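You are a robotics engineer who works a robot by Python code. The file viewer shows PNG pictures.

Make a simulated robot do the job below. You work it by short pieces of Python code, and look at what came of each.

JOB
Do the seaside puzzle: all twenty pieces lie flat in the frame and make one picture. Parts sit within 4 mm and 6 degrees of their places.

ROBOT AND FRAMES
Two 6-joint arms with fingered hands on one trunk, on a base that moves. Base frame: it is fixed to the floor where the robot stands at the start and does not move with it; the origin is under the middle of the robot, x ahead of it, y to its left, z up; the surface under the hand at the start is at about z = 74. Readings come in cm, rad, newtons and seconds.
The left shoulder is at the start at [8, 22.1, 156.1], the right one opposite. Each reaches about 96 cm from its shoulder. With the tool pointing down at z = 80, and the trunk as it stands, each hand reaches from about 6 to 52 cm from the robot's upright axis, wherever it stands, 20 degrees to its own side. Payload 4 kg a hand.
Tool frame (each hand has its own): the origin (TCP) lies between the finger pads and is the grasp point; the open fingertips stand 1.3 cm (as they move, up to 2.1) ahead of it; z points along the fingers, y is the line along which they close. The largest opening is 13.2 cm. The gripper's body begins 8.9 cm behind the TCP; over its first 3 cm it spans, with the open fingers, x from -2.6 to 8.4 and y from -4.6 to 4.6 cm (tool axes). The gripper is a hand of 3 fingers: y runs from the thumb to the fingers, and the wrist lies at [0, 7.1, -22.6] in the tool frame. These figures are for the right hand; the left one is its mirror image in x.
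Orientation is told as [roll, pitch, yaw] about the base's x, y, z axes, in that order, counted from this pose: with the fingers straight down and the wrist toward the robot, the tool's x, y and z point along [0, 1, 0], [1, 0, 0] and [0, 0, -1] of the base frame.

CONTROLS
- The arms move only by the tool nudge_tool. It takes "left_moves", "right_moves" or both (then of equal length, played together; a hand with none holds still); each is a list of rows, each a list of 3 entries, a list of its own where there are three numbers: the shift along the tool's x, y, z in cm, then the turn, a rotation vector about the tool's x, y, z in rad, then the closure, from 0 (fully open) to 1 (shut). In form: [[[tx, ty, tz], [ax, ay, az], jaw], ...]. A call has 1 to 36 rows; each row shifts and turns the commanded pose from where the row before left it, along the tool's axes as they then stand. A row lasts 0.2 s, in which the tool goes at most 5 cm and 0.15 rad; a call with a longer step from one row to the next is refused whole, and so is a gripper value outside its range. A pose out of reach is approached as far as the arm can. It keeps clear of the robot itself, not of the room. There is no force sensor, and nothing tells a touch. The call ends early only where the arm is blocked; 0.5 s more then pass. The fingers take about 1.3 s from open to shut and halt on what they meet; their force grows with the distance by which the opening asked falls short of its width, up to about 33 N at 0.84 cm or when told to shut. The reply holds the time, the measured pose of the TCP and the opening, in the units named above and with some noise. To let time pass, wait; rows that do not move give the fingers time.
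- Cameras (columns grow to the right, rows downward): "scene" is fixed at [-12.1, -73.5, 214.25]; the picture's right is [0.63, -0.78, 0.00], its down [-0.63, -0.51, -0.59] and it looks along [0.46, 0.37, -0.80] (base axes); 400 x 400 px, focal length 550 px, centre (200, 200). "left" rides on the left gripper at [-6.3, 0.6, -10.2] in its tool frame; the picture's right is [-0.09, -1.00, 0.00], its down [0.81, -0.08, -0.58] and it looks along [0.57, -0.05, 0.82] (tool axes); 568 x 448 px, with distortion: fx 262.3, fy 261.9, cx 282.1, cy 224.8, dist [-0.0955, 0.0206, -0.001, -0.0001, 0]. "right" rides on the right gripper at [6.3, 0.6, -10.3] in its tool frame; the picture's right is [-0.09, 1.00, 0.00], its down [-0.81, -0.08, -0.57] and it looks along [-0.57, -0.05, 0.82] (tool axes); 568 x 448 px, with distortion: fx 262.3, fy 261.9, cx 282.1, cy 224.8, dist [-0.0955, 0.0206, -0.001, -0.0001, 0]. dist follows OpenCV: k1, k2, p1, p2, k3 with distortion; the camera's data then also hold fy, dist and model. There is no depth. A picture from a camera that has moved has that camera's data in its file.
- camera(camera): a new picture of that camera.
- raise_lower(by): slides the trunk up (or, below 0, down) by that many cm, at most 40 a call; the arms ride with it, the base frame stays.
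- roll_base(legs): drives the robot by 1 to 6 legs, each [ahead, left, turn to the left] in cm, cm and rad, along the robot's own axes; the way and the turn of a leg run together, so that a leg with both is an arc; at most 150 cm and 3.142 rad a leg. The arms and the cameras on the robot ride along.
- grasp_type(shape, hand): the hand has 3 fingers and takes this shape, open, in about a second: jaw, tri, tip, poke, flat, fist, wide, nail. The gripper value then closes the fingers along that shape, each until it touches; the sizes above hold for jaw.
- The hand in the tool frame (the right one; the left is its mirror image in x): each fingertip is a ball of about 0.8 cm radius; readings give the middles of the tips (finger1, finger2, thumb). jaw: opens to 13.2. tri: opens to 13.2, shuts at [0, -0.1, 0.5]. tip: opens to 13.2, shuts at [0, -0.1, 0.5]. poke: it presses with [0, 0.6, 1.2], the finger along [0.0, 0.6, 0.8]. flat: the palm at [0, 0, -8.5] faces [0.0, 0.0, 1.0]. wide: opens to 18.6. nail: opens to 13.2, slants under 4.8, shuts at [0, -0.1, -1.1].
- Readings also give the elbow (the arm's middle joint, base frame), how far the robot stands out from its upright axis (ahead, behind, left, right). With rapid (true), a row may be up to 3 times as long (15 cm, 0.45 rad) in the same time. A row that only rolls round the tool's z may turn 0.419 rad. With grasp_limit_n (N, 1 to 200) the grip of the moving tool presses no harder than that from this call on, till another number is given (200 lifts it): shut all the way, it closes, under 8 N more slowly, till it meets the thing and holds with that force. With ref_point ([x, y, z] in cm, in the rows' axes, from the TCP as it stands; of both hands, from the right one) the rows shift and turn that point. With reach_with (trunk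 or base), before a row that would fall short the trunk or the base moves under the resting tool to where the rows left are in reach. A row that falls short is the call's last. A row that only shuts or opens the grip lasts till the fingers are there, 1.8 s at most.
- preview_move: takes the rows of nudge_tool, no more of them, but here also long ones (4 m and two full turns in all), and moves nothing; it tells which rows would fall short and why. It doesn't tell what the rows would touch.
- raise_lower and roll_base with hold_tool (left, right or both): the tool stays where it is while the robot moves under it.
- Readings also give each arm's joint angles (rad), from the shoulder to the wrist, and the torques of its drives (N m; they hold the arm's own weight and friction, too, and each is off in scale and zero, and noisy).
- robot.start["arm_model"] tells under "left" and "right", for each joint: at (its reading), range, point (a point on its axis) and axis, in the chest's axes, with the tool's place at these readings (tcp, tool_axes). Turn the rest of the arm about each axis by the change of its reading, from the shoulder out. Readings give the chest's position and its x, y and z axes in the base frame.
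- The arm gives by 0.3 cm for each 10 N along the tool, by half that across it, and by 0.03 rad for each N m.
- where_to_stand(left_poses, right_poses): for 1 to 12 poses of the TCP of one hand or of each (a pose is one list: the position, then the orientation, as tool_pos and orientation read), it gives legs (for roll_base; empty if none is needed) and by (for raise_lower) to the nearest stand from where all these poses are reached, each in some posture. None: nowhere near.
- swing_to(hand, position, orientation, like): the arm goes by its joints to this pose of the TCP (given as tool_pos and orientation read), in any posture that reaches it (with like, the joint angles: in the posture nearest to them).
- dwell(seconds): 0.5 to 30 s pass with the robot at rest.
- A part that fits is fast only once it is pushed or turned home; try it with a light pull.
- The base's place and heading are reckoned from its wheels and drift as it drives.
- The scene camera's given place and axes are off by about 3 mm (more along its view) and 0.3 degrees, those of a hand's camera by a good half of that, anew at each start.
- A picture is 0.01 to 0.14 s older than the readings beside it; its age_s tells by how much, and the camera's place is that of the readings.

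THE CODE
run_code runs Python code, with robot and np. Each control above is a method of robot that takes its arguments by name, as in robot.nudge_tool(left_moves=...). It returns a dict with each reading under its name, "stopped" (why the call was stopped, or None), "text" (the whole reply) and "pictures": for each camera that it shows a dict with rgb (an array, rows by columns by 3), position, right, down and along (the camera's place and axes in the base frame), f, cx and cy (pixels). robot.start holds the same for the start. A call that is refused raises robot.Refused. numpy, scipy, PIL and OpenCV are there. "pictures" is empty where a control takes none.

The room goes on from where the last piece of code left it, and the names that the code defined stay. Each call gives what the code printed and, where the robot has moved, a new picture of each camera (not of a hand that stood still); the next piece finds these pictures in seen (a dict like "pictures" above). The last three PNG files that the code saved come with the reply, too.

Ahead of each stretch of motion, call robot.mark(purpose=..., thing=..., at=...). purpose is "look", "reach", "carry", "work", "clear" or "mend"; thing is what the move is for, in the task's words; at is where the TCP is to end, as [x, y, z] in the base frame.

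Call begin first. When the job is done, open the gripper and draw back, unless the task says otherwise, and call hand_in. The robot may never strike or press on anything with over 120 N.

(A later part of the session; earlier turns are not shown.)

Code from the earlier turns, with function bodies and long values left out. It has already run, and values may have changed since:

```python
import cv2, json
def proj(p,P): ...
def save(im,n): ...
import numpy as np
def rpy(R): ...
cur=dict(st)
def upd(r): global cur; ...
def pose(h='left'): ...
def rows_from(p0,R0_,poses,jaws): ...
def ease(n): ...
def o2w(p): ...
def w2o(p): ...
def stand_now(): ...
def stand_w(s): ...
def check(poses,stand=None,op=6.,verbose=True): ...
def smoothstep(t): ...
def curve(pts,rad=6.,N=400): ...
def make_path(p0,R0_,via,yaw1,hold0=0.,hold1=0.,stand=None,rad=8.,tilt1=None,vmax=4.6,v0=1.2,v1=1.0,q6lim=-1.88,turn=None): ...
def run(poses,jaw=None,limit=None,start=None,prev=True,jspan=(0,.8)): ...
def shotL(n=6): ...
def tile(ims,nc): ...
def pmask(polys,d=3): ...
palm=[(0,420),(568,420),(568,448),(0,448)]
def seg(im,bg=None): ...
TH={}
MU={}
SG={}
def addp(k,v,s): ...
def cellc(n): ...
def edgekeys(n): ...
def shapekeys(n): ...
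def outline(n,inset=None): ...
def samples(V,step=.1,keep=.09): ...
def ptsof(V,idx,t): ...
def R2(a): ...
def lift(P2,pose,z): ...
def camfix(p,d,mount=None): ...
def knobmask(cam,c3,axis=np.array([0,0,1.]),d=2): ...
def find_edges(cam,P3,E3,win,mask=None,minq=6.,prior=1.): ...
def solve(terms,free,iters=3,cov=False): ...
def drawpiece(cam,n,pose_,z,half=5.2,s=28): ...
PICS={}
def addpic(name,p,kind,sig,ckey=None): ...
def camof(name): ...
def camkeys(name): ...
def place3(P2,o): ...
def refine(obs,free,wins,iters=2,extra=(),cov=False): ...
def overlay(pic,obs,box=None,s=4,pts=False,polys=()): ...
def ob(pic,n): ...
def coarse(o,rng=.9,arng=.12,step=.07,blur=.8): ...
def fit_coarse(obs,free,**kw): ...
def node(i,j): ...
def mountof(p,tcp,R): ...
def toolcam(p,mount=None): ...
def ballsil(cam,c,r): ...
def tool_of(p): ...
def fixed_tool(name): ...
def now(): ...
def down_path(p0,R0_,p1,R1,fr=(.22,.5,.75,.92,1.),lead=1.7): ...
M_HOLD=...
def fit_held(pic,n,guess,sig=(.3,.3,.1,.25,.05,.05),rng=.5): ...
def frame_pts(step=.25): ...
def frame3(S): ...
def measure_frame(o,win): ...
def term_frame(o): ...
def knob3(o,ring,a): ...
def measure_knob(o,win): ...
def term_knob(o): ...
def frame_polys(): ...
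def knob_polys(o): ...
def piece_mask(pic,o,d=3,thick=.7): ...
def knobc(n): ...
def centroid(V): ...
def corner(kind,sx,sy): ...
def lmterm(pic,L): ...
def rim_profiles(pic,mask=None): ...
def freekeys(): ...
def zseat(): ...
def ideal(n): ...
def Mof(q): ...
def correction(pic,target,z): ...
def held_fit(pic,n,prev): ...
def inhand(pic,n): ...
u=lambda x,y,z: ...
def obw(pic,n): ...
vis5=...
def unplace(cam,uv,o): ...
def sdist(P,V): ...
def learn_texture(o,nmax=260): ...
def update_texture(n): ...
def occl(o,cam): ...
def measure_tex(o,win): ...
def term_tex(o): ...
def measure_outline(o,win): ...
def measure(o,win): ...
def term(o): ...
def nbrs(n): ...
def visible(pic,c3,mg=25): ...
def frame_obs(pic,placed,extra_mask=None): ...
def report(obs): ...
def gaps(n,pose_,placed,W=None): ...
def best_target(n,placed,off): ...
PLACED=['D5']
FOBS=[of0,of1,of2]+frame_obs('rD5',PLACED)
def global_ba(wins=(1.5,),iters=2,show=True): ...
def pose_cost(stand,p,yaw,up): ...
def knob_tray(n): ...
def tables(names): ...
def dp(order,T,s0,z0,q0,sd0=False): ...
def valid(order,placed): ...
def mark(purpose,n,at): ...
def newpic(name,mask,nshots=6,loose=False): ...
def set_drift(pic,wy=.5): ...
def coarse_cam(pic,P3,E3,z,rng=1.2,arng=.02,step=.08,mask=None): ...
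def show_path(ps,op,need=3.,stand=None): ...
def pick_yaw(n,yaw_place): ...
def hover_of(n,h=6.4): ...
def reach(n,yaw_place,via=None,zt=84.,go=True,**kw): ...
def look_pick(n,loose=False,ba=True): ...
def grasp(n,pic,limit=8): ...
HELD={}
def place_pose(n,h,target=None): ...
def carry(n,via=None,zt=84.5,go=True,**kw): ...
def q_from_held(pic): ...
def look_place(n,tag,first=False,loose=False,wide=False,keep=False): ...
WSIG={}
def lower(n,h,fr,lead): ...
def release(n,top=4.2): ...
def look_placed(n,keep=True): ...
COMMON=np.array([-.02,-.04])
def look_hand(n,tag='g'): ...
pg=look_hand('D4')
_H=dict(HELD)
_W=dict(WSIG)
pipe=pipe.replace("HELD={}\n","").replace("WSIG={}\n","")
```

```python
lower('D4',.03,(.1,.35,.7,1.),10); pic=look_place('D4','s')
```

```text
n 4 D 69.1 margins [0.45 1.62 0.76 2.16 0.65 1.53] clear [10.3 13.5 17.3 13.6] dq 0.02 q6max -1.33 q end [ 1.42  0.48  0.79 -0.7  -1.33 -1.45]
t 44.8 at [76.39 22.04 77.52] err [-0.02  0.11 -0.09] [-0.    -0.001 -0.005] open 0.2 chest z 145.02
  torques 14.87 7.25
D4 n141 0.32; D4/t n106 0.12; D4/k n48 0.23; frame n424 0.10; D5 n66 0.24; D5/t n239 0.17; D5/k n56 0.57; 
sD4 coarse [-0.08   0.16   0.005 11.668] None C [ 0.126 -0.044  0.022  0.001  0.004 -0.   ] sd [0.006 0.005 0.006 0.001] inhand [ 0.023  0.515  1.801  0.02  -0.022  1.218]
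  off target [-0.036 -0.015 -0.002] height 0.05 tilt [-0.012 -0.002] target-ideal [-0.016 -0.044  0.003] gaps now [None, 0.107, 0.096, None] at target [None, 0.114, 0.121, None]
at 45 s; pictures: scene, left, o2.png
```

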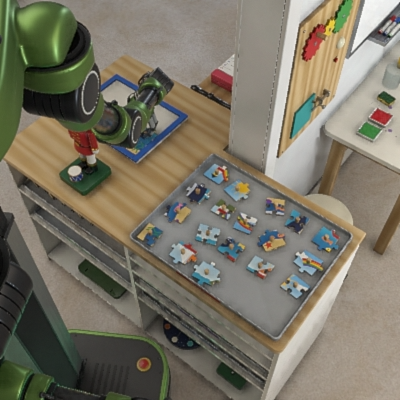

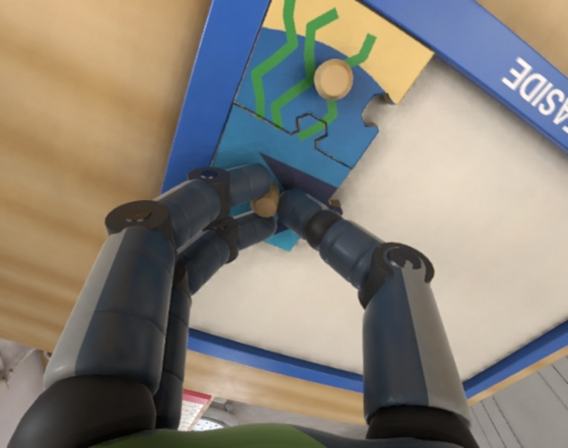

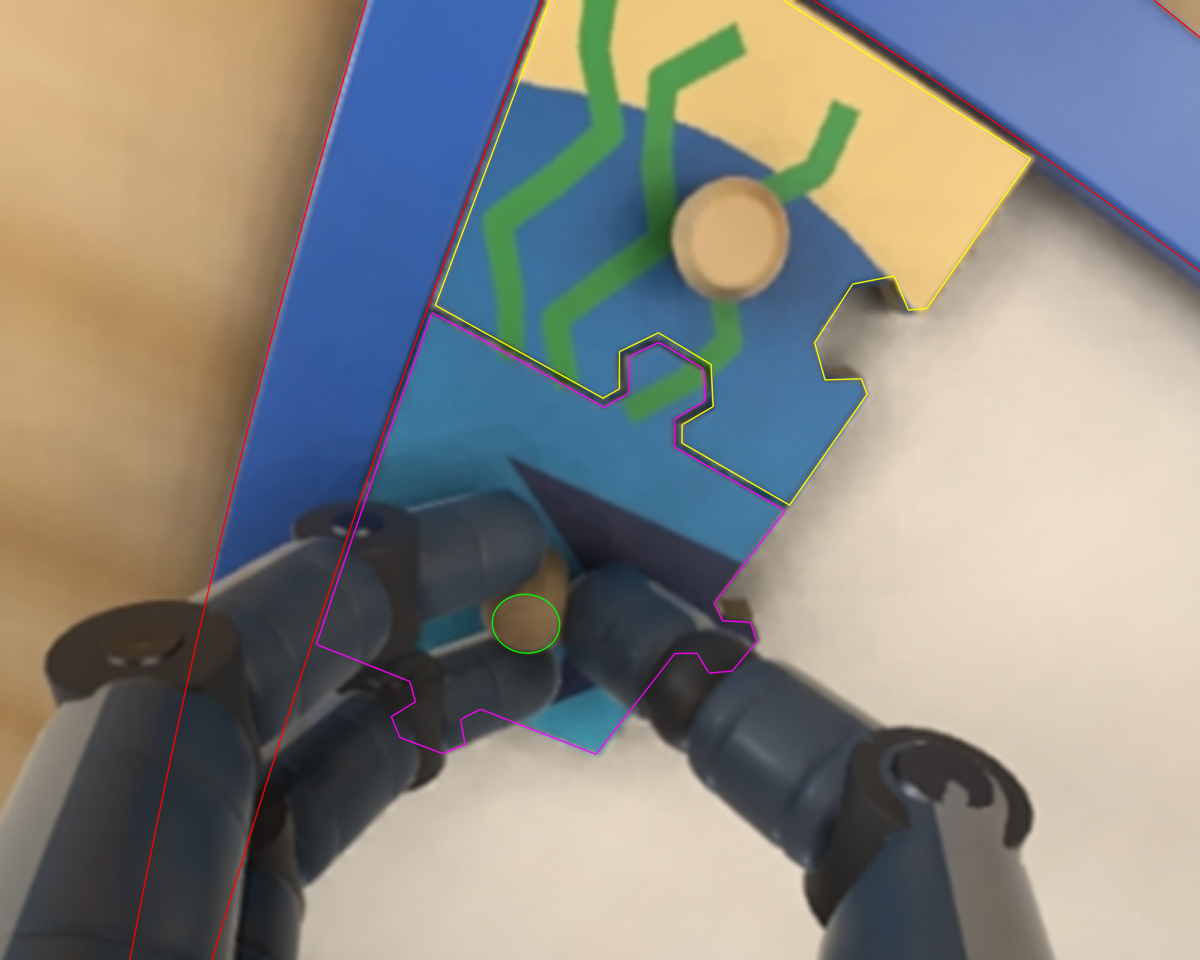

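```python
release('D4'); pic,obs=look_placed('D4'); FOBS.extend(obs)
assert abs(TH['Qflat'][3]-TH['Wz'][0])<.15
reach('B2',np.radians(-120)); pic=look_pick('B2')
```

```text
moved WD5 [-0.052  0.025  0.007]
moved WD4 [-0.049  0.105  0.012]
frame n532 0.12; D5 n67 0.27; D5/t n256 0.13; D5/k n55 0.38; D4 n142 0.38; D4/t n220 0.06; D4/k n50 0.23; 
rD4 C [ 0.06  -0.064  0.042  0.001  0.002  0.001] piece-ideal [-0.101  0.047  0.013] height -0.02+-0.02 tilt [0.003 0.004] gaps [None, 0.173, 0.097, None]
n 21 D 65.8 margins [0.46 1.07 0.83 2.19 0.15 1.48] clear [11.  10.3 21.   1.6] dq 0.17 q6max -1.54 q end [ 0.86  0.11  1.45  0.67 -1.78  1.29]
tilt 0.52
t 51.9 at [ 69.02 -17.38  81.36] err [-0.16 -0.06 -0.11] [ 0.007  0.001 -0.   ] open 5.94 chest z 145.02
new C1 [array([ 0.07,  0.  ,  0.  , 10.44])]
new C2 [array([-0.07,  0.07,  0.  , 10.26])]
BA 3s size [5.807 6.237] g [0.128] z [75.117] mount [0.233 0.016 0.128 0.003 0.002 0.002] F [79.743 34.075 -0.008] Fz [75.638] Fdim [11.764 15.73   2.009  0.767] c [0.143] Wz [75.809] sd c [0.026] sd g [0.006]
hB2 coarse [-0.64  -0.32   0.    18.004] C [ 0.593  0.243 -0.108 -0.001  0.001  0.   ] tex 170 K [0.01 0.01]
A1 n210 0.11; A2 n148 0.13; B2 n256 0.16; B3 n271 0.11; C1 n266 0.15; C2 n154 0.09; C3 n201 0.14; B2/k n51 0.22; 
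knob in tool [ 0.26 -0.48  6.26]
at 52 s; pictures: scene, left, o3.png, o1.png
```

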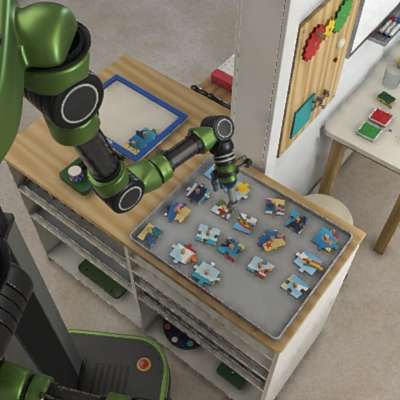

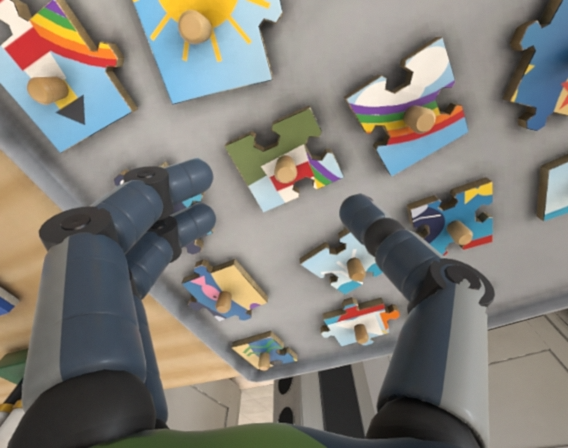

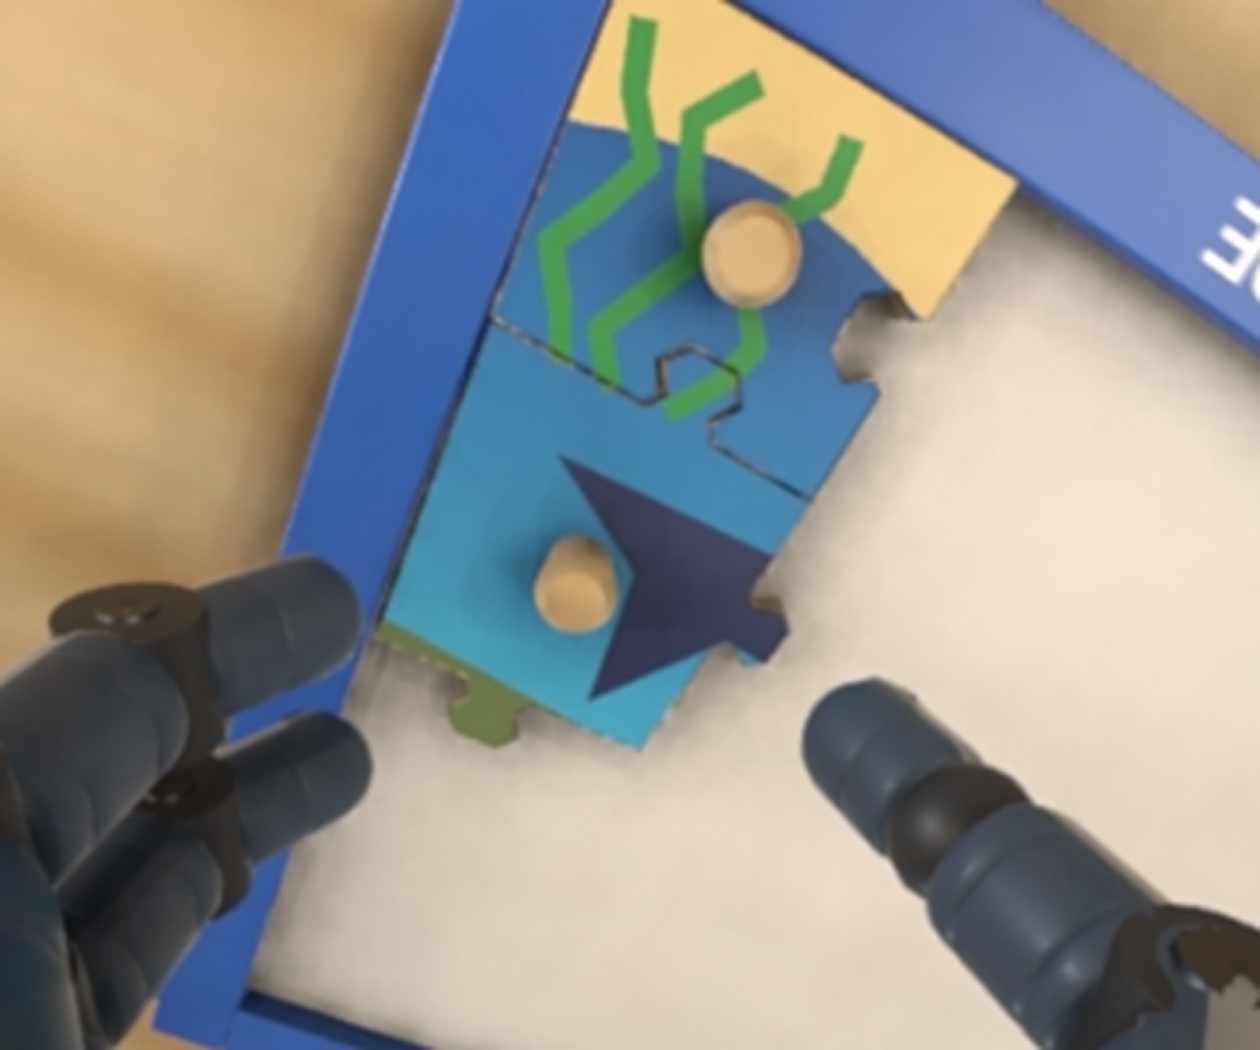

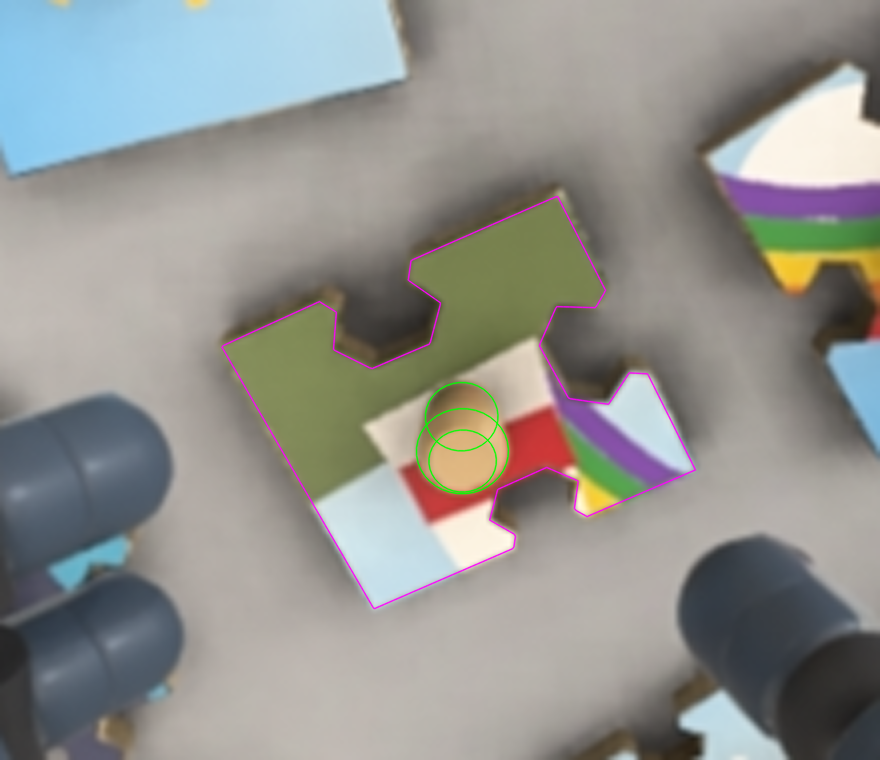

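```python
vis5=vis5.replace("obs.append(dict(obw(pic,n),mask=km,sides=free))","obs.append(dict(obw(pic,n),mask=km,sides=free,gain=.5))").replace("TEXSRC={};TEX={}\n","").replace("r=term(o)[1]()/o['w']*.5","r=term(o)[1]()/o['w']*.5/o.get('gain',1)"); exec(vis5)
for o in FOBS:
    if 'sides' in o: o['gain']=.5
pipe=pipe.replace("o=dict(pic=pic,n=n,pose=qk); oo=[o,dict(o,type='tex'),dict(o,type='knob')]","o=dict(pic=pic,n=n,pose=qk); oo=[o,dict(o,type='tex'),dict(o,type='knob')]; o['gain']=.7"); exec(pipe)
grasp('B2',pic)
carry('B2'); pic=look_place('B2','a',first=True,keep=True)
lower('B2',.92,(.3,.62,.87,1.),1.7); pic=look_place('B2','b')
```

```text
n 5 D 61.6 margins [1.01 1.26 1.14 2.2  0.24 1.73] clear [23.1 12.1 16.8  5.7] dq 0.04 q6max -1.68 q end [ 0.85  0.12  1.31  0.65 -1.68  1.21]
t 55.6 grip 0.32 [[-1.19, 1.08, 0.5], [1.19, 0.75, 0.5], [-0.01, -0.89, 0.35]] torques 9.14 7.85
B2 n103 0.73; B2/t n8 0.39; B2/k n52 0.20; 
inhand [-0.053  0.37   1.691  0.044 -0.002  2.06 ]
n 27 D 67.1 margins [0.45 1.07 0.81 2.16 0.15 0.77] clear [10.8  5.4 18.3  1.7] dq 0.15 q6max -0.89 q end [ 1.41  0.43  0.96 -0.54 -0.89 -2.24]
tilt 0.52
t 61.6 at [82.08 21.81 80.03] err [-0.    0.21 -0.24] [-0.004  0.    -0.003] open 0.43 chest z 145.1
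B2 n109 0.21; B2/t n8 0.64; B2/k n49 0.34; frame n249 0.12; D4 n83 0.29; D4/t n189 0.12; D4/k n48 0.23; 
aB2 coarse [0.32  0.32  0.01  9.872] [array([0.  , 0.  , 0.04, 6.23])] C [ 0.216  0.034  0.15   0.    -0.     0.   ] sd [0.016 0.009 0.009 0.001] inhand [-0.032  0.385  1.555  0.018 -0.059  2.097]
  off target [-0.431 -0.044  0.038] height 2.73 tilt [ 0.017 -0.058] target-ideal [-0.093  0.05  -0.001] gaps now [None, 0.103, -0.28, None] at target [None, 0.249, 0.102, None]
n 4 D 69.5 margins [0.45 1.61 0.72 2.31 1.14 0.74] clear [10.8 13.  17.9 13.5] dq 0.09 q6max -0.82 q end [ 1.41  0.52  0.75 -0.55 -0.82 -2.24]
t 62.8 at [82.65 21.82 78.19] err [ 0.19 -0.05  0.08] [ 0.    -0.     0.001] open 0.43 chest z 145.1
  torques 16.42 7.59
B2 n106 0.33; B2/t n8 0.02; B2/k n49 0.19; frame n235 0.14; D4 n80 0.22; D4/t n168 0.12; D4/k n51 0.24; 
bB2 coarse [ 0.08  -0.08   0.005 11.353] None C [ 0.053  0.119 -0.019  0.002 -0.002  0.003] sd [0.014 0.008 0.008 0.001] inhand [ 0.025  0.391  1.679  0.022 -0.048  2.074]
  off target [ 0.032 -0.076 -0.017] height 0.78 tilt [0.005 0.009] target-ideal [-0.104  0.067 -0.002] gaps now [None, 0.141, 0.046, None] at target [None, 0.263, 0.1, None]
at 63 s; pictures: scene, left, o1.png, o2.png
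```

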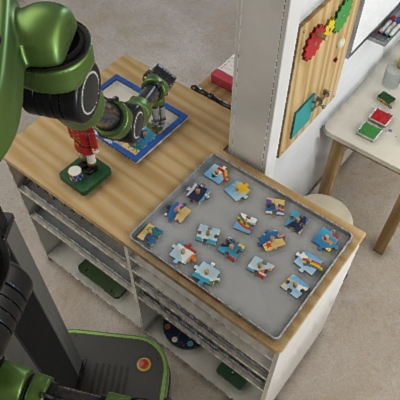

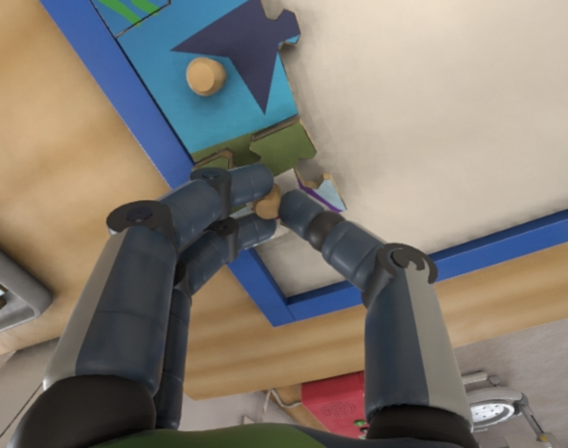

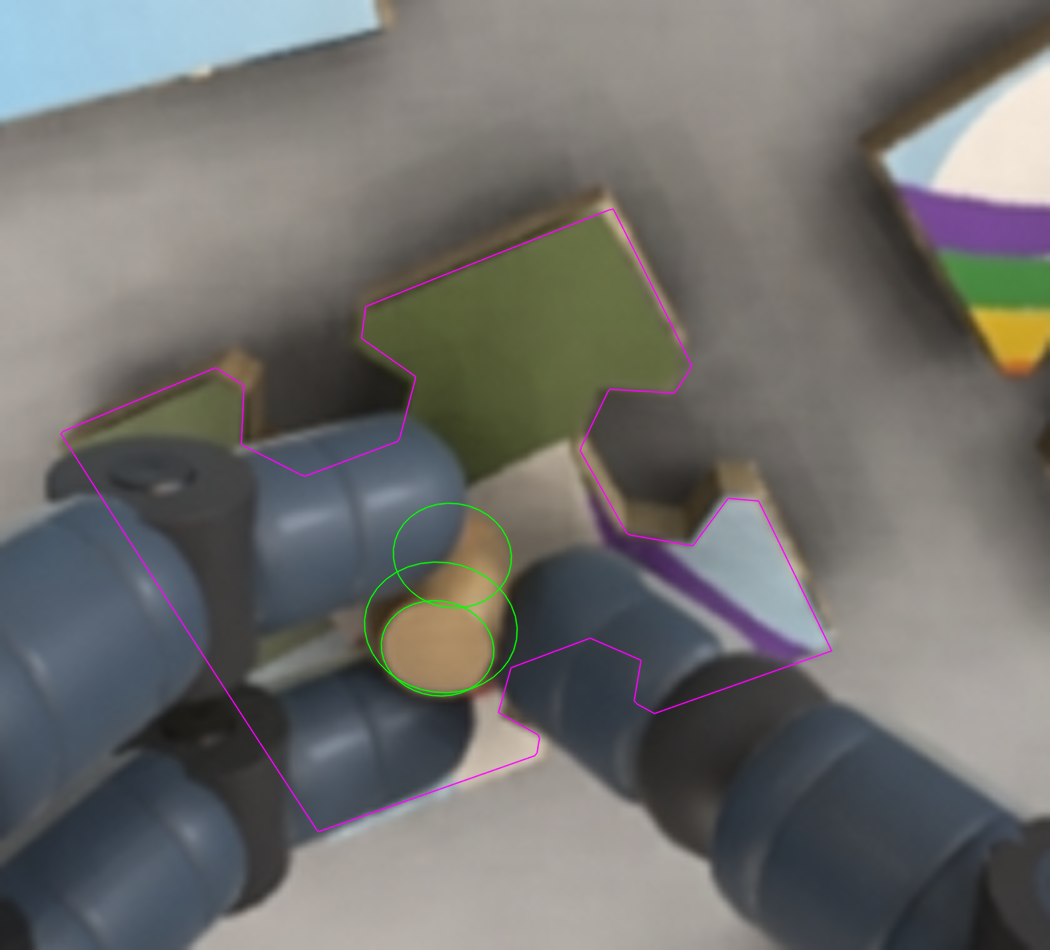

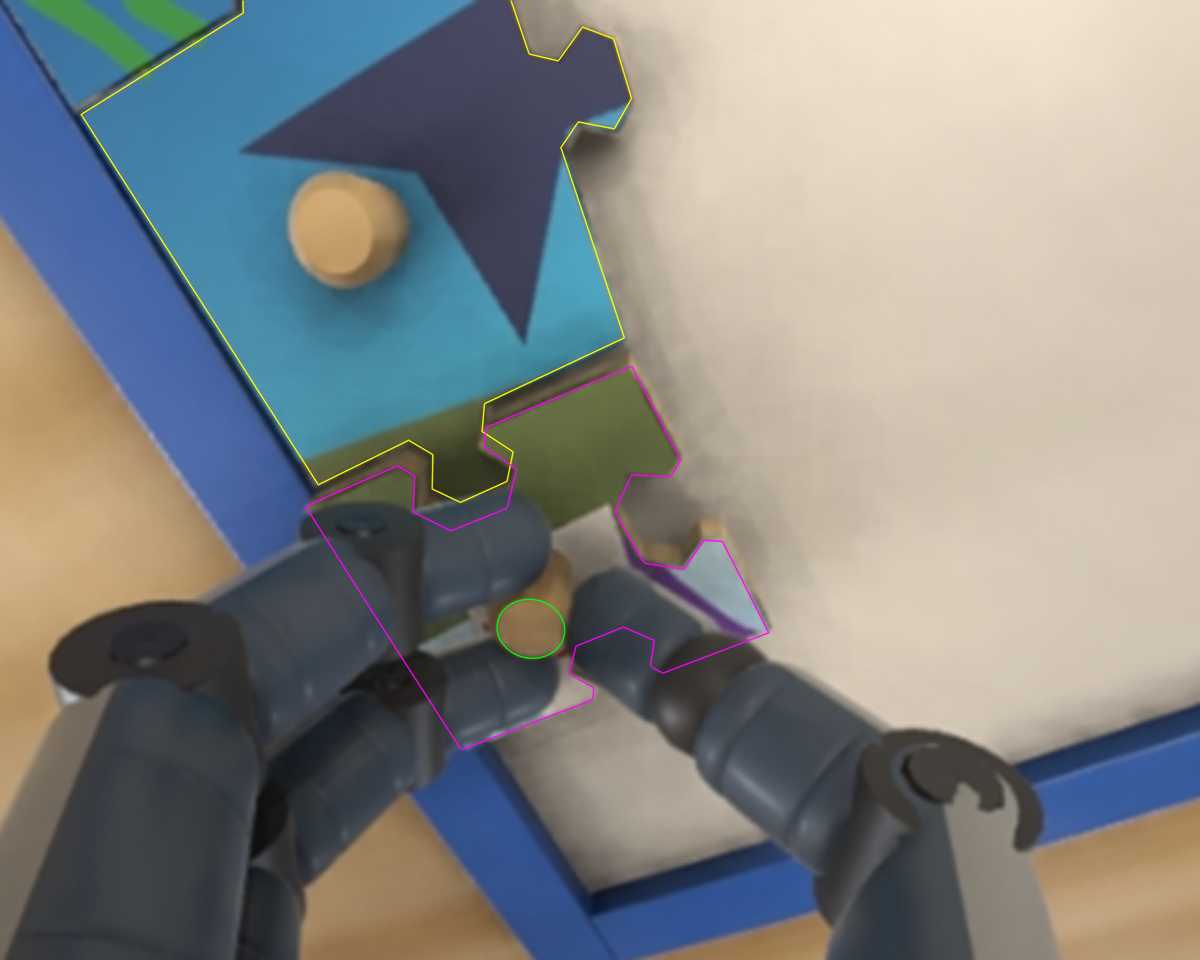

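```python
vis6 = r'''
def find_edges(cam,P3,E3,win,mask=None,minq=6.,prior=1.,inner=None):
    uv=proj(cam,P3); tg=proj(cam,P3+.02*E3)-uv; ln=np.linalg.norm(tg,axis=1)+1e-9; tg/=ln[:,None]; nm=np.stack([tg[:,1],-tg[:,0]],1)
    ss=np.arange(-win-2.5,win+1.01,.25); Q=uv[:,None]+nm[:,None]*ss[None,:,None]
    im=cam['rgb'].astype(np.float32); H,W=im.shape[:2]
    pr=sum(cv2.remap(im,(Q[...,0]+k*tg[:,:1]).astype(np.float32),(Q[...,1]+k*tg[:,1:]).astype(np.float32),cv2.INTER_CUBIC) for k in (-.5,0,.5))/3
    G=np.linalg.norm(pr[:,10:]-pr[:,6:-4],axis=2); s2=ss[8:-2]
    pk=(G[:,1:-1]>=G[:,:-2])&(G[:,1:-1]>G[:,2:]); sim=np.ones(G.shape)
    if inner is not None:
        c=np.maximum(pr[:,1:1+G.shape[1]],1); cs=(c*inner[:,None]).sum(2)/np.linalg.norm(c,axis=2)/np.linalg.norm(inner,axis=1)[:,None]
        an=np.degrees(np.arccos(np.clip(cs,-1,1))); br=np.log(np.linalg.norm(c,axis=2)/np.linalg.norm(inner,axis=1)[:,None])+.15
        sim=np.exp(-.5*(an/5.)**2-.5*(br/.35)**2)
    sc=(G**(1 if inner is None else .6)*sim)[:,1:-1]*pk*np.exp(-.5*(s2[1:-1]/(win*prior))**2)
    b=sc.argmax(1)+1; r=np.arange(len(b)); g0,g1,g2=G[r,b-1],G[r,b],G[r,b+1]
    off=s2[b]+.25*np.clip(.5*(g0-g2)/(g0-2*g1+g2-1e-9),-.5,.5)
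    w=np.clip(g1/30,0,1)*(sc.max(1)>0)*(g1>minq)*np.clip(sim[r,b]*3,0,1)*(sim[r,b]>.03)
    ins=(uv[:,0]>4)&(uv[:,0]<W-5)&(uv[:,1]>4)&(uv[:,1]<H-5); w*=ins
    if mask is not None:
        ui=np.clip(np.round(uv).astype(int),0,[W-1,H-1]); w*=~mask[ui[:,1],ui[:,0]]
    w*=np.sqrt(np.minimum(1,ln/.02*.1/1.3))
    return uv+nm*off[:,None],nm,off,w
def inner_colour(n,P,e):
    if n not in HOVER: return None
    pic=HOVER[n]; cam=camof(pic); uv=proj(cam,place3(P-.13*np.c_[-e[:,1],e[:,0]],ob(pic,n))).astype(np.float32)
    return np.maximum(cv2.remap(cam['rgb'].astype(np.float32),uv[None,:,0],uv[None,:,1],cv2.INTER_LINEAR)[0],1)
def measure_outline(o,win):
    cam=camof(o['pic']); V,ci,ti=outline(o['n']); idx,t=samples(V)
    if o.get('sides') is not None:
        k=np.isin(np.searchsorted(ci,idx,side='right')-1,o['sides']); idx,t=idx[k],t[k]
        if len(idx)==0: o['w']=np.zeros(0); return o
    P,e=ptsof(V,idx,t); P3=place3(P,o); E3=place3(P+e,o)-P3
    tgt,nm,off,w=find_edges(cam,P3,E3,win,occl(o,cam),inner=inner_colour(o['n'],P,e) if o['pose'][0]!='P' else None); k=w>0
    o.update(idx=idx[k],t=t[k],tgt=tgt[k],nm=nm[k],w=w[k],off=off[k]); return o
def synth(pic,o,box=(180,80,390,270),s=5):
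    """the piece's top as the hover picture shows it, drawn at the fitted pose"""
    cam=camof(pic); xs,ys=np.meshgrid((np.arange((box[2]-box[0])*s)+.5)/s-.5+box[0],(np.arange((box[3]-box[1])*s)+.5)/s-.5+box[1])
    P=unplace(cam,np.c_[xs.ravel(),ys.ravel()],o); hp=HOVER[o['n']]; uv=proj(camof(hp),place3(P,ob(hp,o['n']))).astype(np.float32).reshape(*xs.shape,2)
    return cv2.remap(PICS[hp]['rgb'],uv[...,0],uv[...,1],cv2.INTER_CUBIC)
'''
open('vis6.py','w').write(vis6); exec(vis6)
HOVER={'D5':'hD5','D4':'hD4','B2':'hB2'}
f5=lambda L:[(int(round(180+x/5)),int(round(80+y/5))) for x,y in L]
M_HOLD=pmask([[(40,448),(45,375),(72,305),(108,232),(106,215),(130,201),(156,200),(190,179)]+f5([(50,475),(100,440),(180,432),(240,445),(380,410),(430,420),(468,470),(462,520),(430,580),(400,602),(260,632),(250,683),(380,655),(470,700),(472,750),(430,792),(290,848),(280,890)])+[(212,272),(193,295),(188,360),(190,448)],
 f5([(500,680),(505,600),(528,562),(580,545),(632,558),(722,648),(770,652),(850,703)])+[(388,244),(415,243),(437,262),(436,285),(455,370),(472,420),(472,448),(362,448),(363,305),(366,290),(345,276),(322,252)]+f5([(640,807),(560,747)]),palm],1)
for k in ('gB2','aB2','bB2'):
    PICS[k]['mask']=M_HOLD; o=dict(pic=k,n='B2',pose='Q'+k); oo=[o,dict(o,type='tex'),dict(o,type='knob')]; SG['Q'+k][3]=.3
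    sd=refine(oo,['Q'+k],[5,4,3,2,1.5,1.5],cov=True); report(oo); print(k,inhand(k,'B2'),sd['Q'+k].round(3))
im=overlay('bB2',oo,(180,80,390,270),6,pts=True,polys=knob_polys(o)); save(im,'o1.png')
save(overlay('bB2',[],(180,80,390,270),6),'o2.png')
```

```text
B2 n135 0.19; B2/t n57 0.10; B2/k n54 0.26; 
gB2 [ 0.072  0.355  1.83   0.04  -0.026  2.09 ] [0.007 0.004 0.002 0.016 0.004 0.003]
B2 n154 0.41; B2/t n54 0.25; B2/k n49 0.22; 
aB2 [-0.006  0.406  1.612  0.01  -0.05   2.088] [0.008 0.004 0.002 0.016 0.004 0.003]
B2 n148 0.27; B2/t n56 0.11; B2/k n49 0.21; 
bB2 [ 0.084  0.383  1.786  0.03  -0.045  2.092] [0.007 0.005 0.002 0.017 0.004 0.003]
at 63 s; pictures: o1.png, o2.png
```

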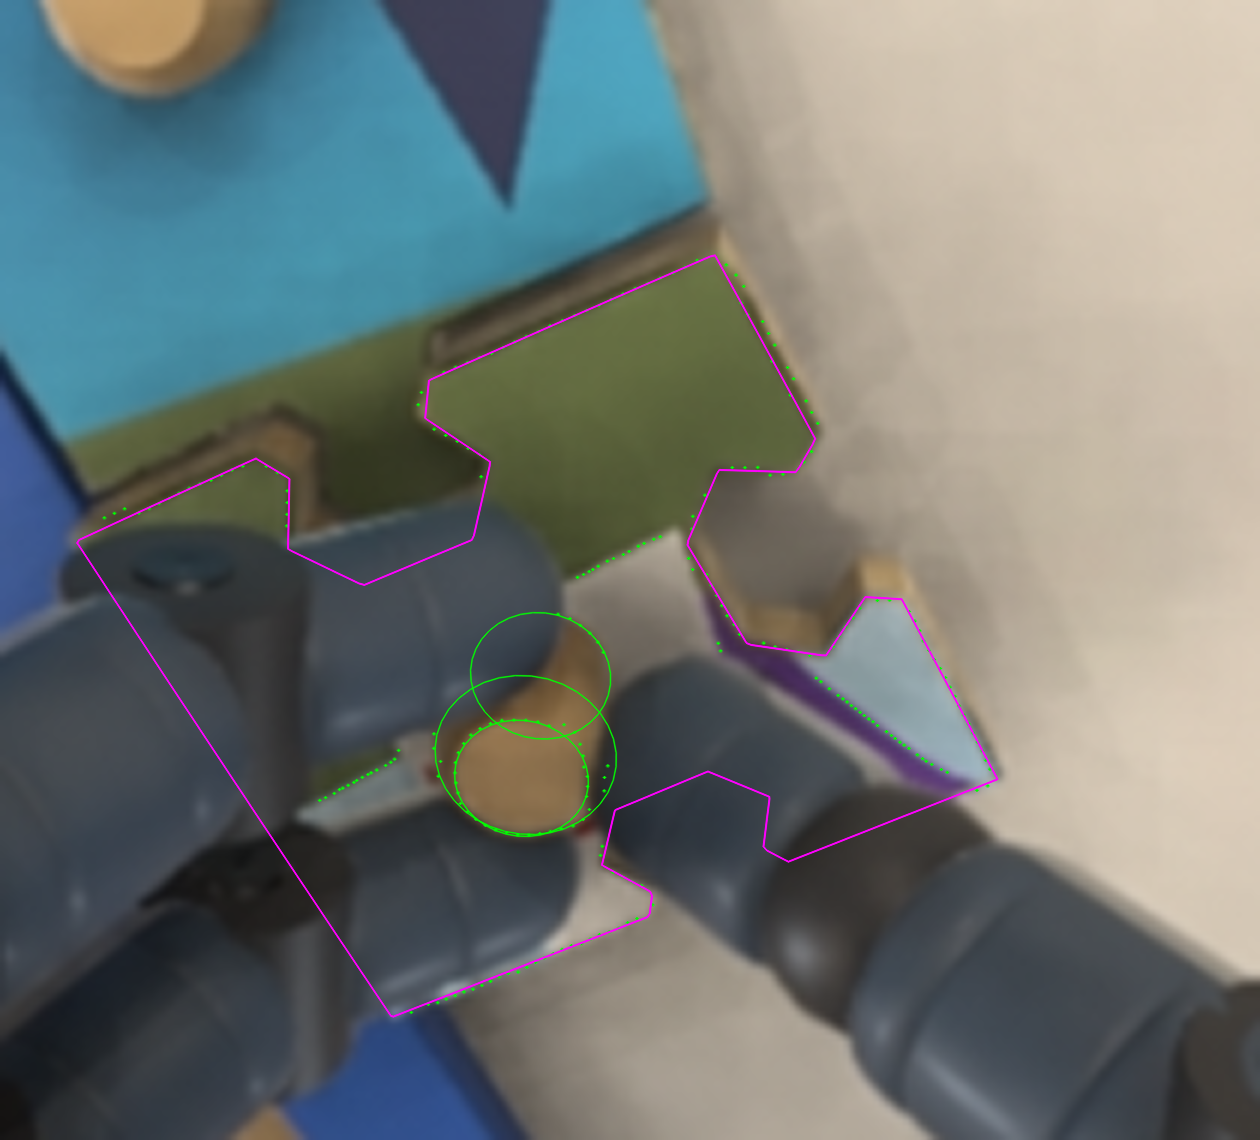

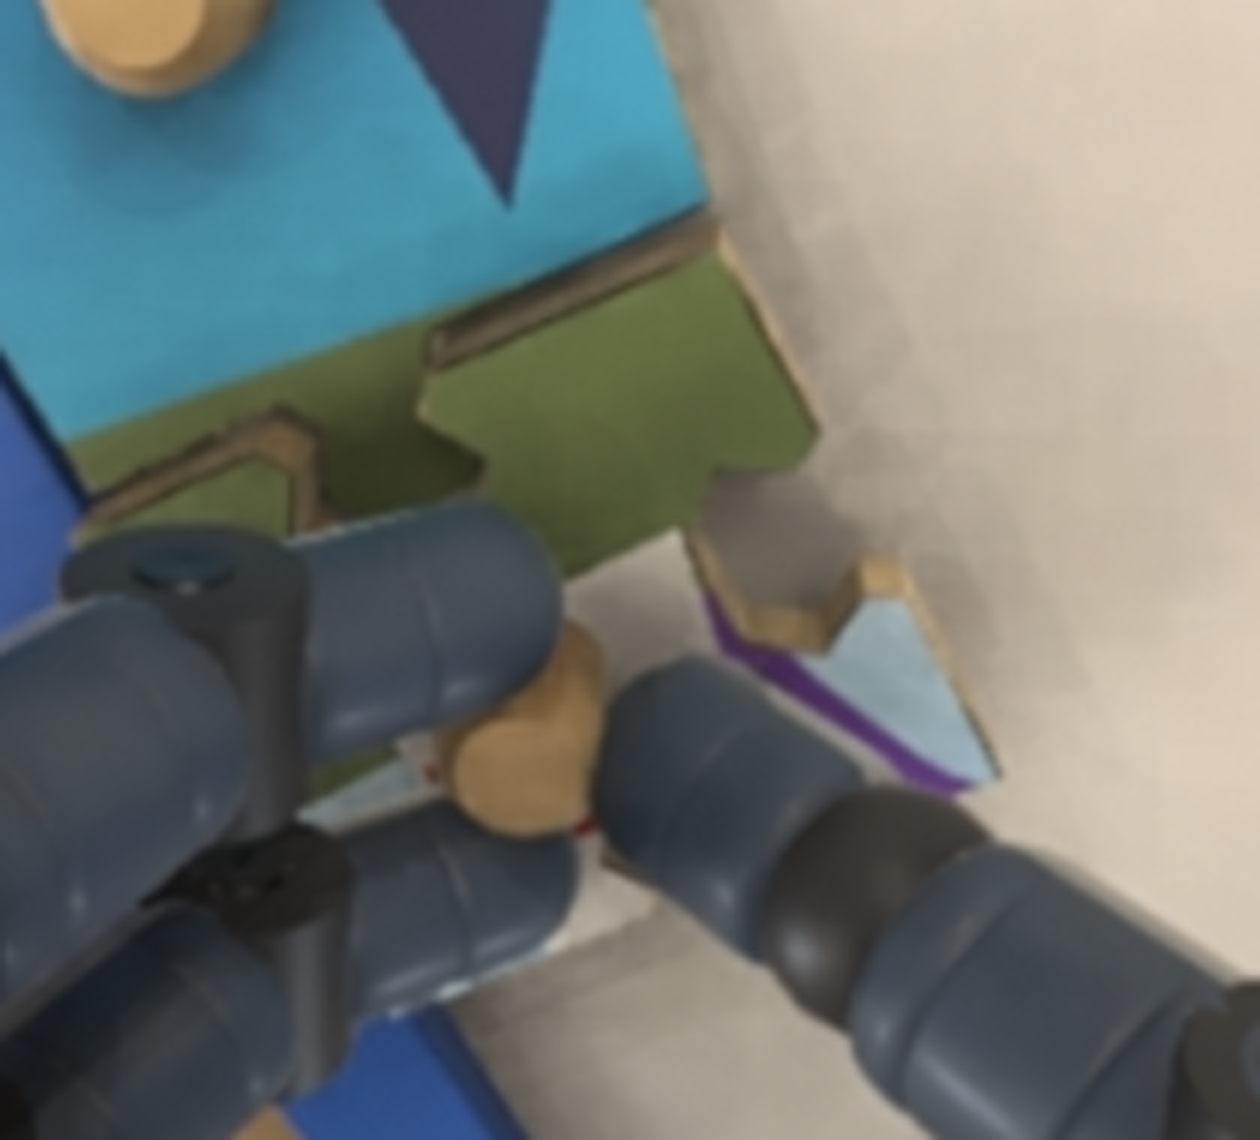

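```python
def score(oo):
    s=0
    for o in oo:
        measure(o,1.5)
        if len(o['w'])>0:
            r=term(o)[1]()/o['w']*.5/o.get('gain',1); s+=(o['w']*np.exp(-.5*(r/.35)**2)).sum()
    return s
def fit_inhand(pic,n,wide,sz=.08):
    qk='Q'+pic; q0=q_from_held(pic); addp(qk,q0,(.3,.3,.1,sz,.06,.06)); o=dict(pic=pic,n=n,pose=qk); oo=[o,dict(o,type='tex'),dict(o,type='knob')]; o['gain']=.7
    v=np.array([q0[0],q0[1],q0[3]])-camof(pic)['position']; v/=-v[2]; res=[]
    for dz in (0,.13,-.13):
        for cs in ((0,1) if wide else (0,)):
            TH[qk][:]=q0; TH[qk][[0,1,3]]+=v*dz
            if cs:
                c=coarse(o,rng=.4,arng=.14); TH[qk][:2]+=R2(q0[2])@c[:2]; TH[qk][2]+=c[2]
            s0=SG[qk].copy(); m0=MU[qk].copy(); SG[qk][3]=.01; MU[qk][3]=TH[qk][3]; refine(oo,[qk],[4,3] if wide else [2.5]); SG[qk][:]=s0; MU[qk][:]=m0
            refine(oo,[qk],[2,1.5]); res.append((score(oo),TH[qk].copy()))
    res.sort(key=lambda r:-r[0]); TH[qk][:]=res[0][1]; refine(oo,[qk],[1.5])
    print('  held fits',[(round(r[0]),round(float(r[1][3]-q0[3]),2)) for r in res])
    t,R=fixed_tool(pic); q=TH[qk]; HELD.update(M=R.T@Mof(q),c=R.T@(np.array([q[0],q[1],q[3]])-t)); return oo
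def look_hand(n,tag='g'):
    pic=newpic(tag+n,M_HOLD,6); HELD['c']=HELD['c']+[-.0,.25,-.12]; oo=fit_inhand(pic,n,True,.1); report(oo); print('inhand',inhand(pic,n))
    save(overlay(pic,oo[:1],(180,80,390,270),4,polys=knob_polys(oo[0])),'o1.png'); return pic
a_=pipe.index("    addp(qk,q_from_held(pic),(.3,.3,.1,.2 if first"); b_=pipe.index("    def keepheld():")
pipe=pipe[:a_]+"    oo=fit_inhand(pic,n,first or wide,.15 if wide else .06); o=oo[0]; c1=''\n"+pipe[b_:]
pipe=pipe.replace("    OBS.extend(obs)\n","    OBS.extend(obs); HOVER[n]=pic\n"); exec(pipe)
t,R=fixed_tool('bB2'); q=TH['QbB2']; HELD.update(M=R.T@Mof(q),c=R.T@(np.array([q[0],q[1],q[3]])-t))
pic=look_place('B2','b')
```

```text
held fits [(169, -0.01), (166, -0.0), (165, 0.0)]
B2 n149 0.23; B2/t n55 0.10; B2/k n49 0.19; frame n248 0.13; D4 n94 0.23; D4/t n168 0.11; D4/k n50 0.25; 
bB2_1 coarse [ 0.     0.08   0.01  12.802]  C [ 0.042  0.128 -0.011  0.002 -0.002  0.003] sd [0.014 0.008 0.008 0.001] inhand [ 0.087  0.381  1.796  0.032 -0.045  2.093]
  off target [ 0.08  -0.099  0.001] height 0.67 tilt [0.016 0.011] target-ideal [-0.113  0.075 -0.002] gaps now [None, 0.175, -0.029, None] at target [None, 0.271, 0.099, None]
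at 63 s; pictures: o2.png
```

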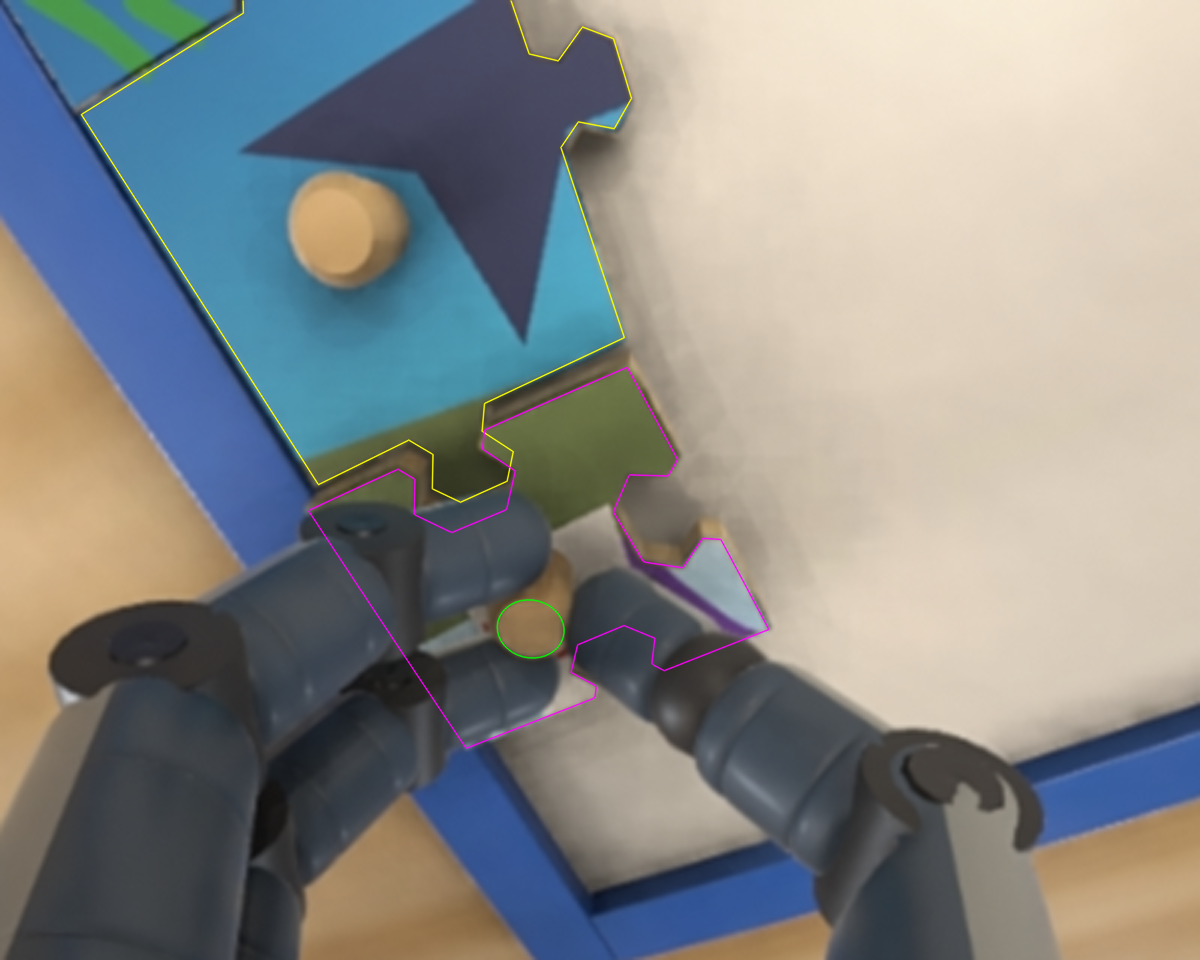

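```python
def insert(n,rel=.07,mx=.14):
    pic=HELD['pic']; tg=HELD['target']; h=TH['Q'+pic][3]-TH['Wz'][0]; t,R=now(); yt=fixed_tool(pic)[1][:2,1]
    fin=ideal(n)+np.r_[COMMON+rel*yt,0]; dv=fin-tg; dv[:2]*=min(1,mx/(np.linalg.norm(dv[:2])+1e-9)); dv[2]=np.clip(dv[2],-.006,.006)
    ps=[]
    for hh,f in ((max(h-.05,.8),0),(.66,0),(.42,0),(.18,.55),(.03,1)):
        d,dR=correction(pic,tg+dv*f,TH['Wz'][0]+hh); ps.append((t+R@d,R@dR))
    show_path(ps,1.5,2.); print('  torques before',cur['left_joint torques'][1],cur['left_joint torques'][3]); run(ps,start=(t,R),prev=False)
    print('  torques',cur['left_joint torques'][1],cur['left_joint torques'][3],'aimed at ideal+',(tg+dv-ideal(n)).round(3))
    for b in nbrs(n):
        if b in PLACED: WSIG['W'+b]=[.06,.06,.008]
insert('B2'); pic=look_place('B2','s'); print((TH['Q'+pic][:3]-ideal('B2')).round(3))
```

```text
n 5 D 69.7 margins [0.44 1.64 0.69 2.32 1.18 0.74] clear [10.7 13.4 17.5 14.4] dq 0.02 q6max -0.80 q end [ 1.42  0.53  0.73 -0.54 -0.8  -2.23]
  torques before 16.42 7.59
t 64.2 at [82.55 21.97 77.59] err [ 0.01  0.21 -0.04] [-0.002 -0.001 -0.002] open 0.44 chest z 145.1
  torques 16.48 7.62 aimed at ideal+ [-0.069 -0.058  0.   ]
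  held fits [(188, 0.01), (188, 0.01), (188, 0.01)]
B2 n151 0.19; B2/t n56 0.12; B2/k n49 0.17; frame n260 0.12; D4 n64 0.22; D4/t n166 0.13; D4/k n51 0.23; 
sB2 coarse [ 0.     0.24   0.005 11.594]  C [ 0.029 -0.019  0.094  0.002 -0.003  0.004] sd [0.023 0.008 0.01  0.001] inhand [ 0.09   0.384  1.784  0.028 -0.051  2.096]
  off target [ 0.111 -0.034  0.004] height 0.08 tilt [-0.005 -0.007] target-ideal [-0.116  0.079 -0.002] gaps now [None, 0.242, 0.007, None] at target [None, 0.274, 0.099, None]
[-0.004  0.045  0.002]
at 64 s; pictures: scene, left, o2.png
```

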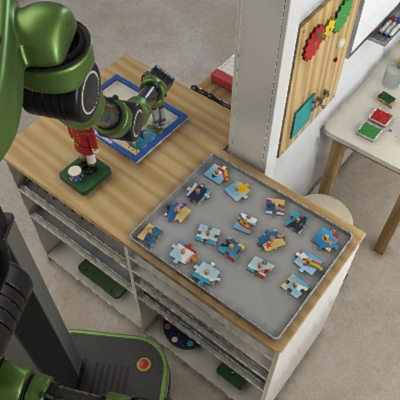

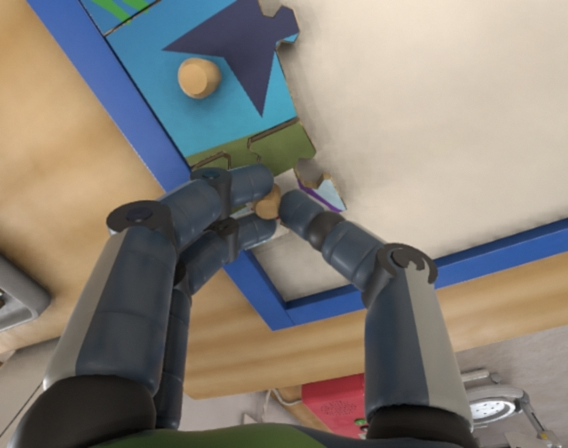

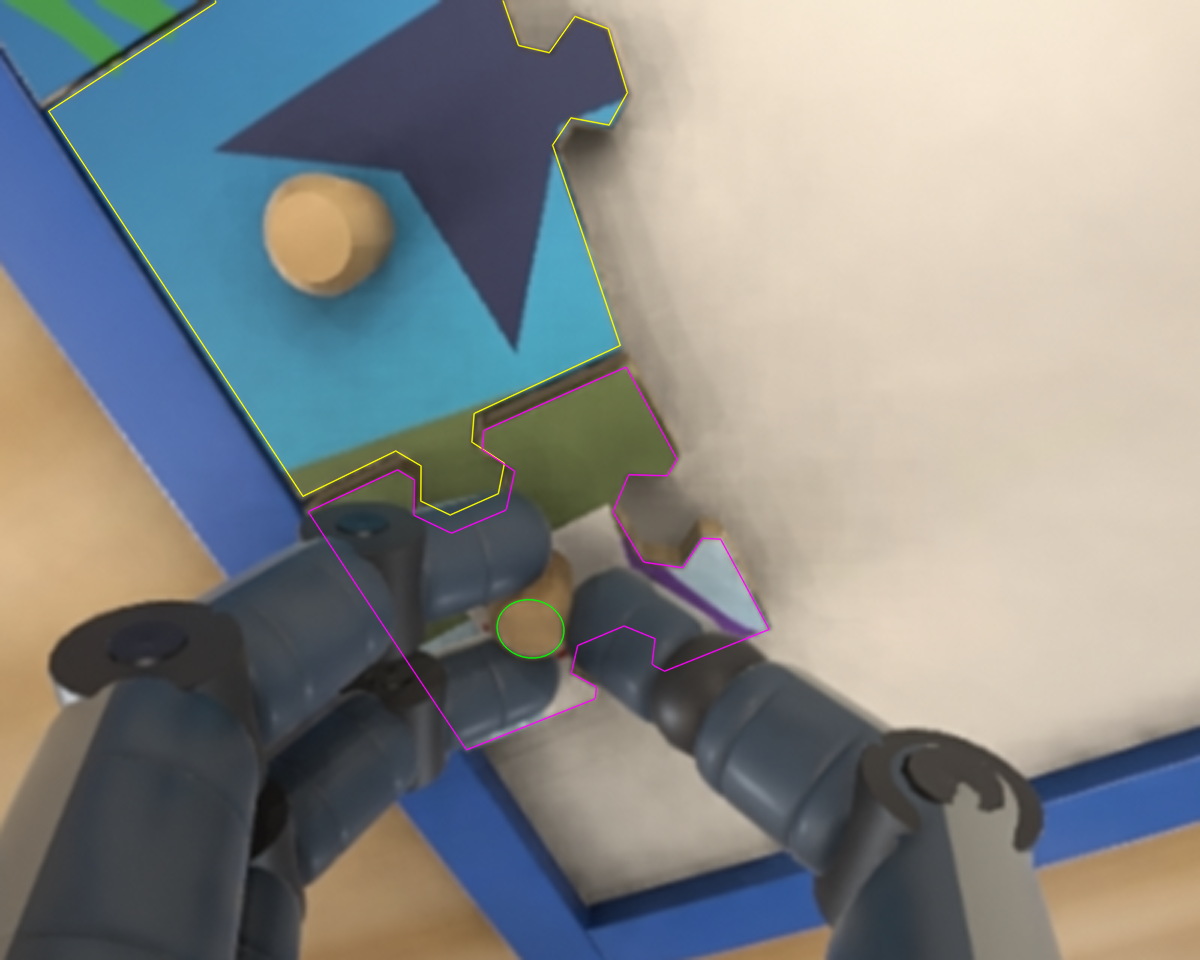

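```python
def trunk(z):
    dz=z-cur['chest position'][2]
    if abs(dz)>1: upd(robot.raise_lower(by=float(round(dz,2)))); print('trunk',cur['chest position'][2],'tcp',cur['left_tool_pos'])
def after_release(n):
    pic,obs=look_placed(n); FOBS.extend(obs); assert abs(TH['Qflat'][3]-TH['Wz'][0])<.15 and np.abs(TH['Qflat'][4:]).max()<.03
    yt=fixed_tool(pic)[1]; d=TH['W'+n]-TH['Q'+HELD['pic']][:3]; print('release shift in tool',(yt.T@np.r_[d[:2],0])[:2].round(3),d[2].round(3))
def retire(n):
    # older pictures of the frame keep the poses the pieces had then
    for o in FOBS:
        if o.get('pose','')[:1]=='W':
            k='X'+o['pic']+o['n']
            if k not in TH: addp(k,TH[o['pose']],[.1,.1,.01])
            o['pose']=k
retire(None)
release('B2'); after_release('B2')
mark('reach','C1',hover_of('C1',2)); trunk(155)
t,R=now(); h=hover_of('C1')
reach('C1',np.radians(-45),via=[[h[0],h[1]+3,86]]); pic=look_pick('C1')
```

```text
moved WD4 [ 0.058 -0.013  0.01 ]
moved WB2 [0.059 0.062 0.007]
frame n294 0.13; D5/t n43 0.19; D4 n61 0.23; D4/t n189 0.10; D4/k n46 0.21; B2 n137 0.23; B2/t n168 0.07; B2/k n52 0.31; 
rB2 C [ 0.012  0.028 -0.096  0.003 -0.004  0.004] piece-ideal [0.055 0.106 0.009] height 0.03+-0.03 tilt [ 0.014 -0.   ] gaps [None, 0.283, 0.022, None]
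release shift in tool [ 0.019 -0.083] 0.007
trunk 155.0 tcp [82.64, 21.82, 91.42]
n 24 D 66.5 margins [0.47 0.94 0.93 2.18 0.13 0.79] clear [10.8  8.5 21.1 -2.4] dq 0.16 q6max -1.01 q end [ 1.11 -0.07  1.35  0.48 -1.8   0.76]
tilt 0.32
t 73.5 at [59.04 -6.91 81.55] err [-0.24  0.07  0.03] [ 0.001  0.002 -0.   ] open 5.89 chest z 154.88
new B1 [array([ 0.07,  0.07,  0.06, 10.27])]
new D1 [array([-0.07, -0.14,  0.02, 10.62])]
new D2 [array([ 0.07,  0.  ,  0.  , 16.18])]
BA 5s size [5.797 6.216] g [0.129] z [75.148] mount [0.221 0.018 0.145 0.003 0.003 0.002] F [79.759 34.022 -0.008] Fz [75.658] Fdim [11.741 15.686  1.997  0.763] c [0.145] Wz [75.824] sd c [0.034] sd g [0.005]
hC1 coarse [-0.32  -0.48   0.005 20.153] C [ 0.377  0.353 -0.03  -0.002 -0.003  0.001] tex 251 K [0.01 0.01]
B1 n141 0.13; C1 n276 0.16; C2 n234 0.08; D1 n162 0.16; D2 n276 0.13; C1/k n52 0.30; 
knob in tool [-0.17 -0.47  6.31]
at 73 s; pictures: scene, right, left, o3.png, o1.png
```

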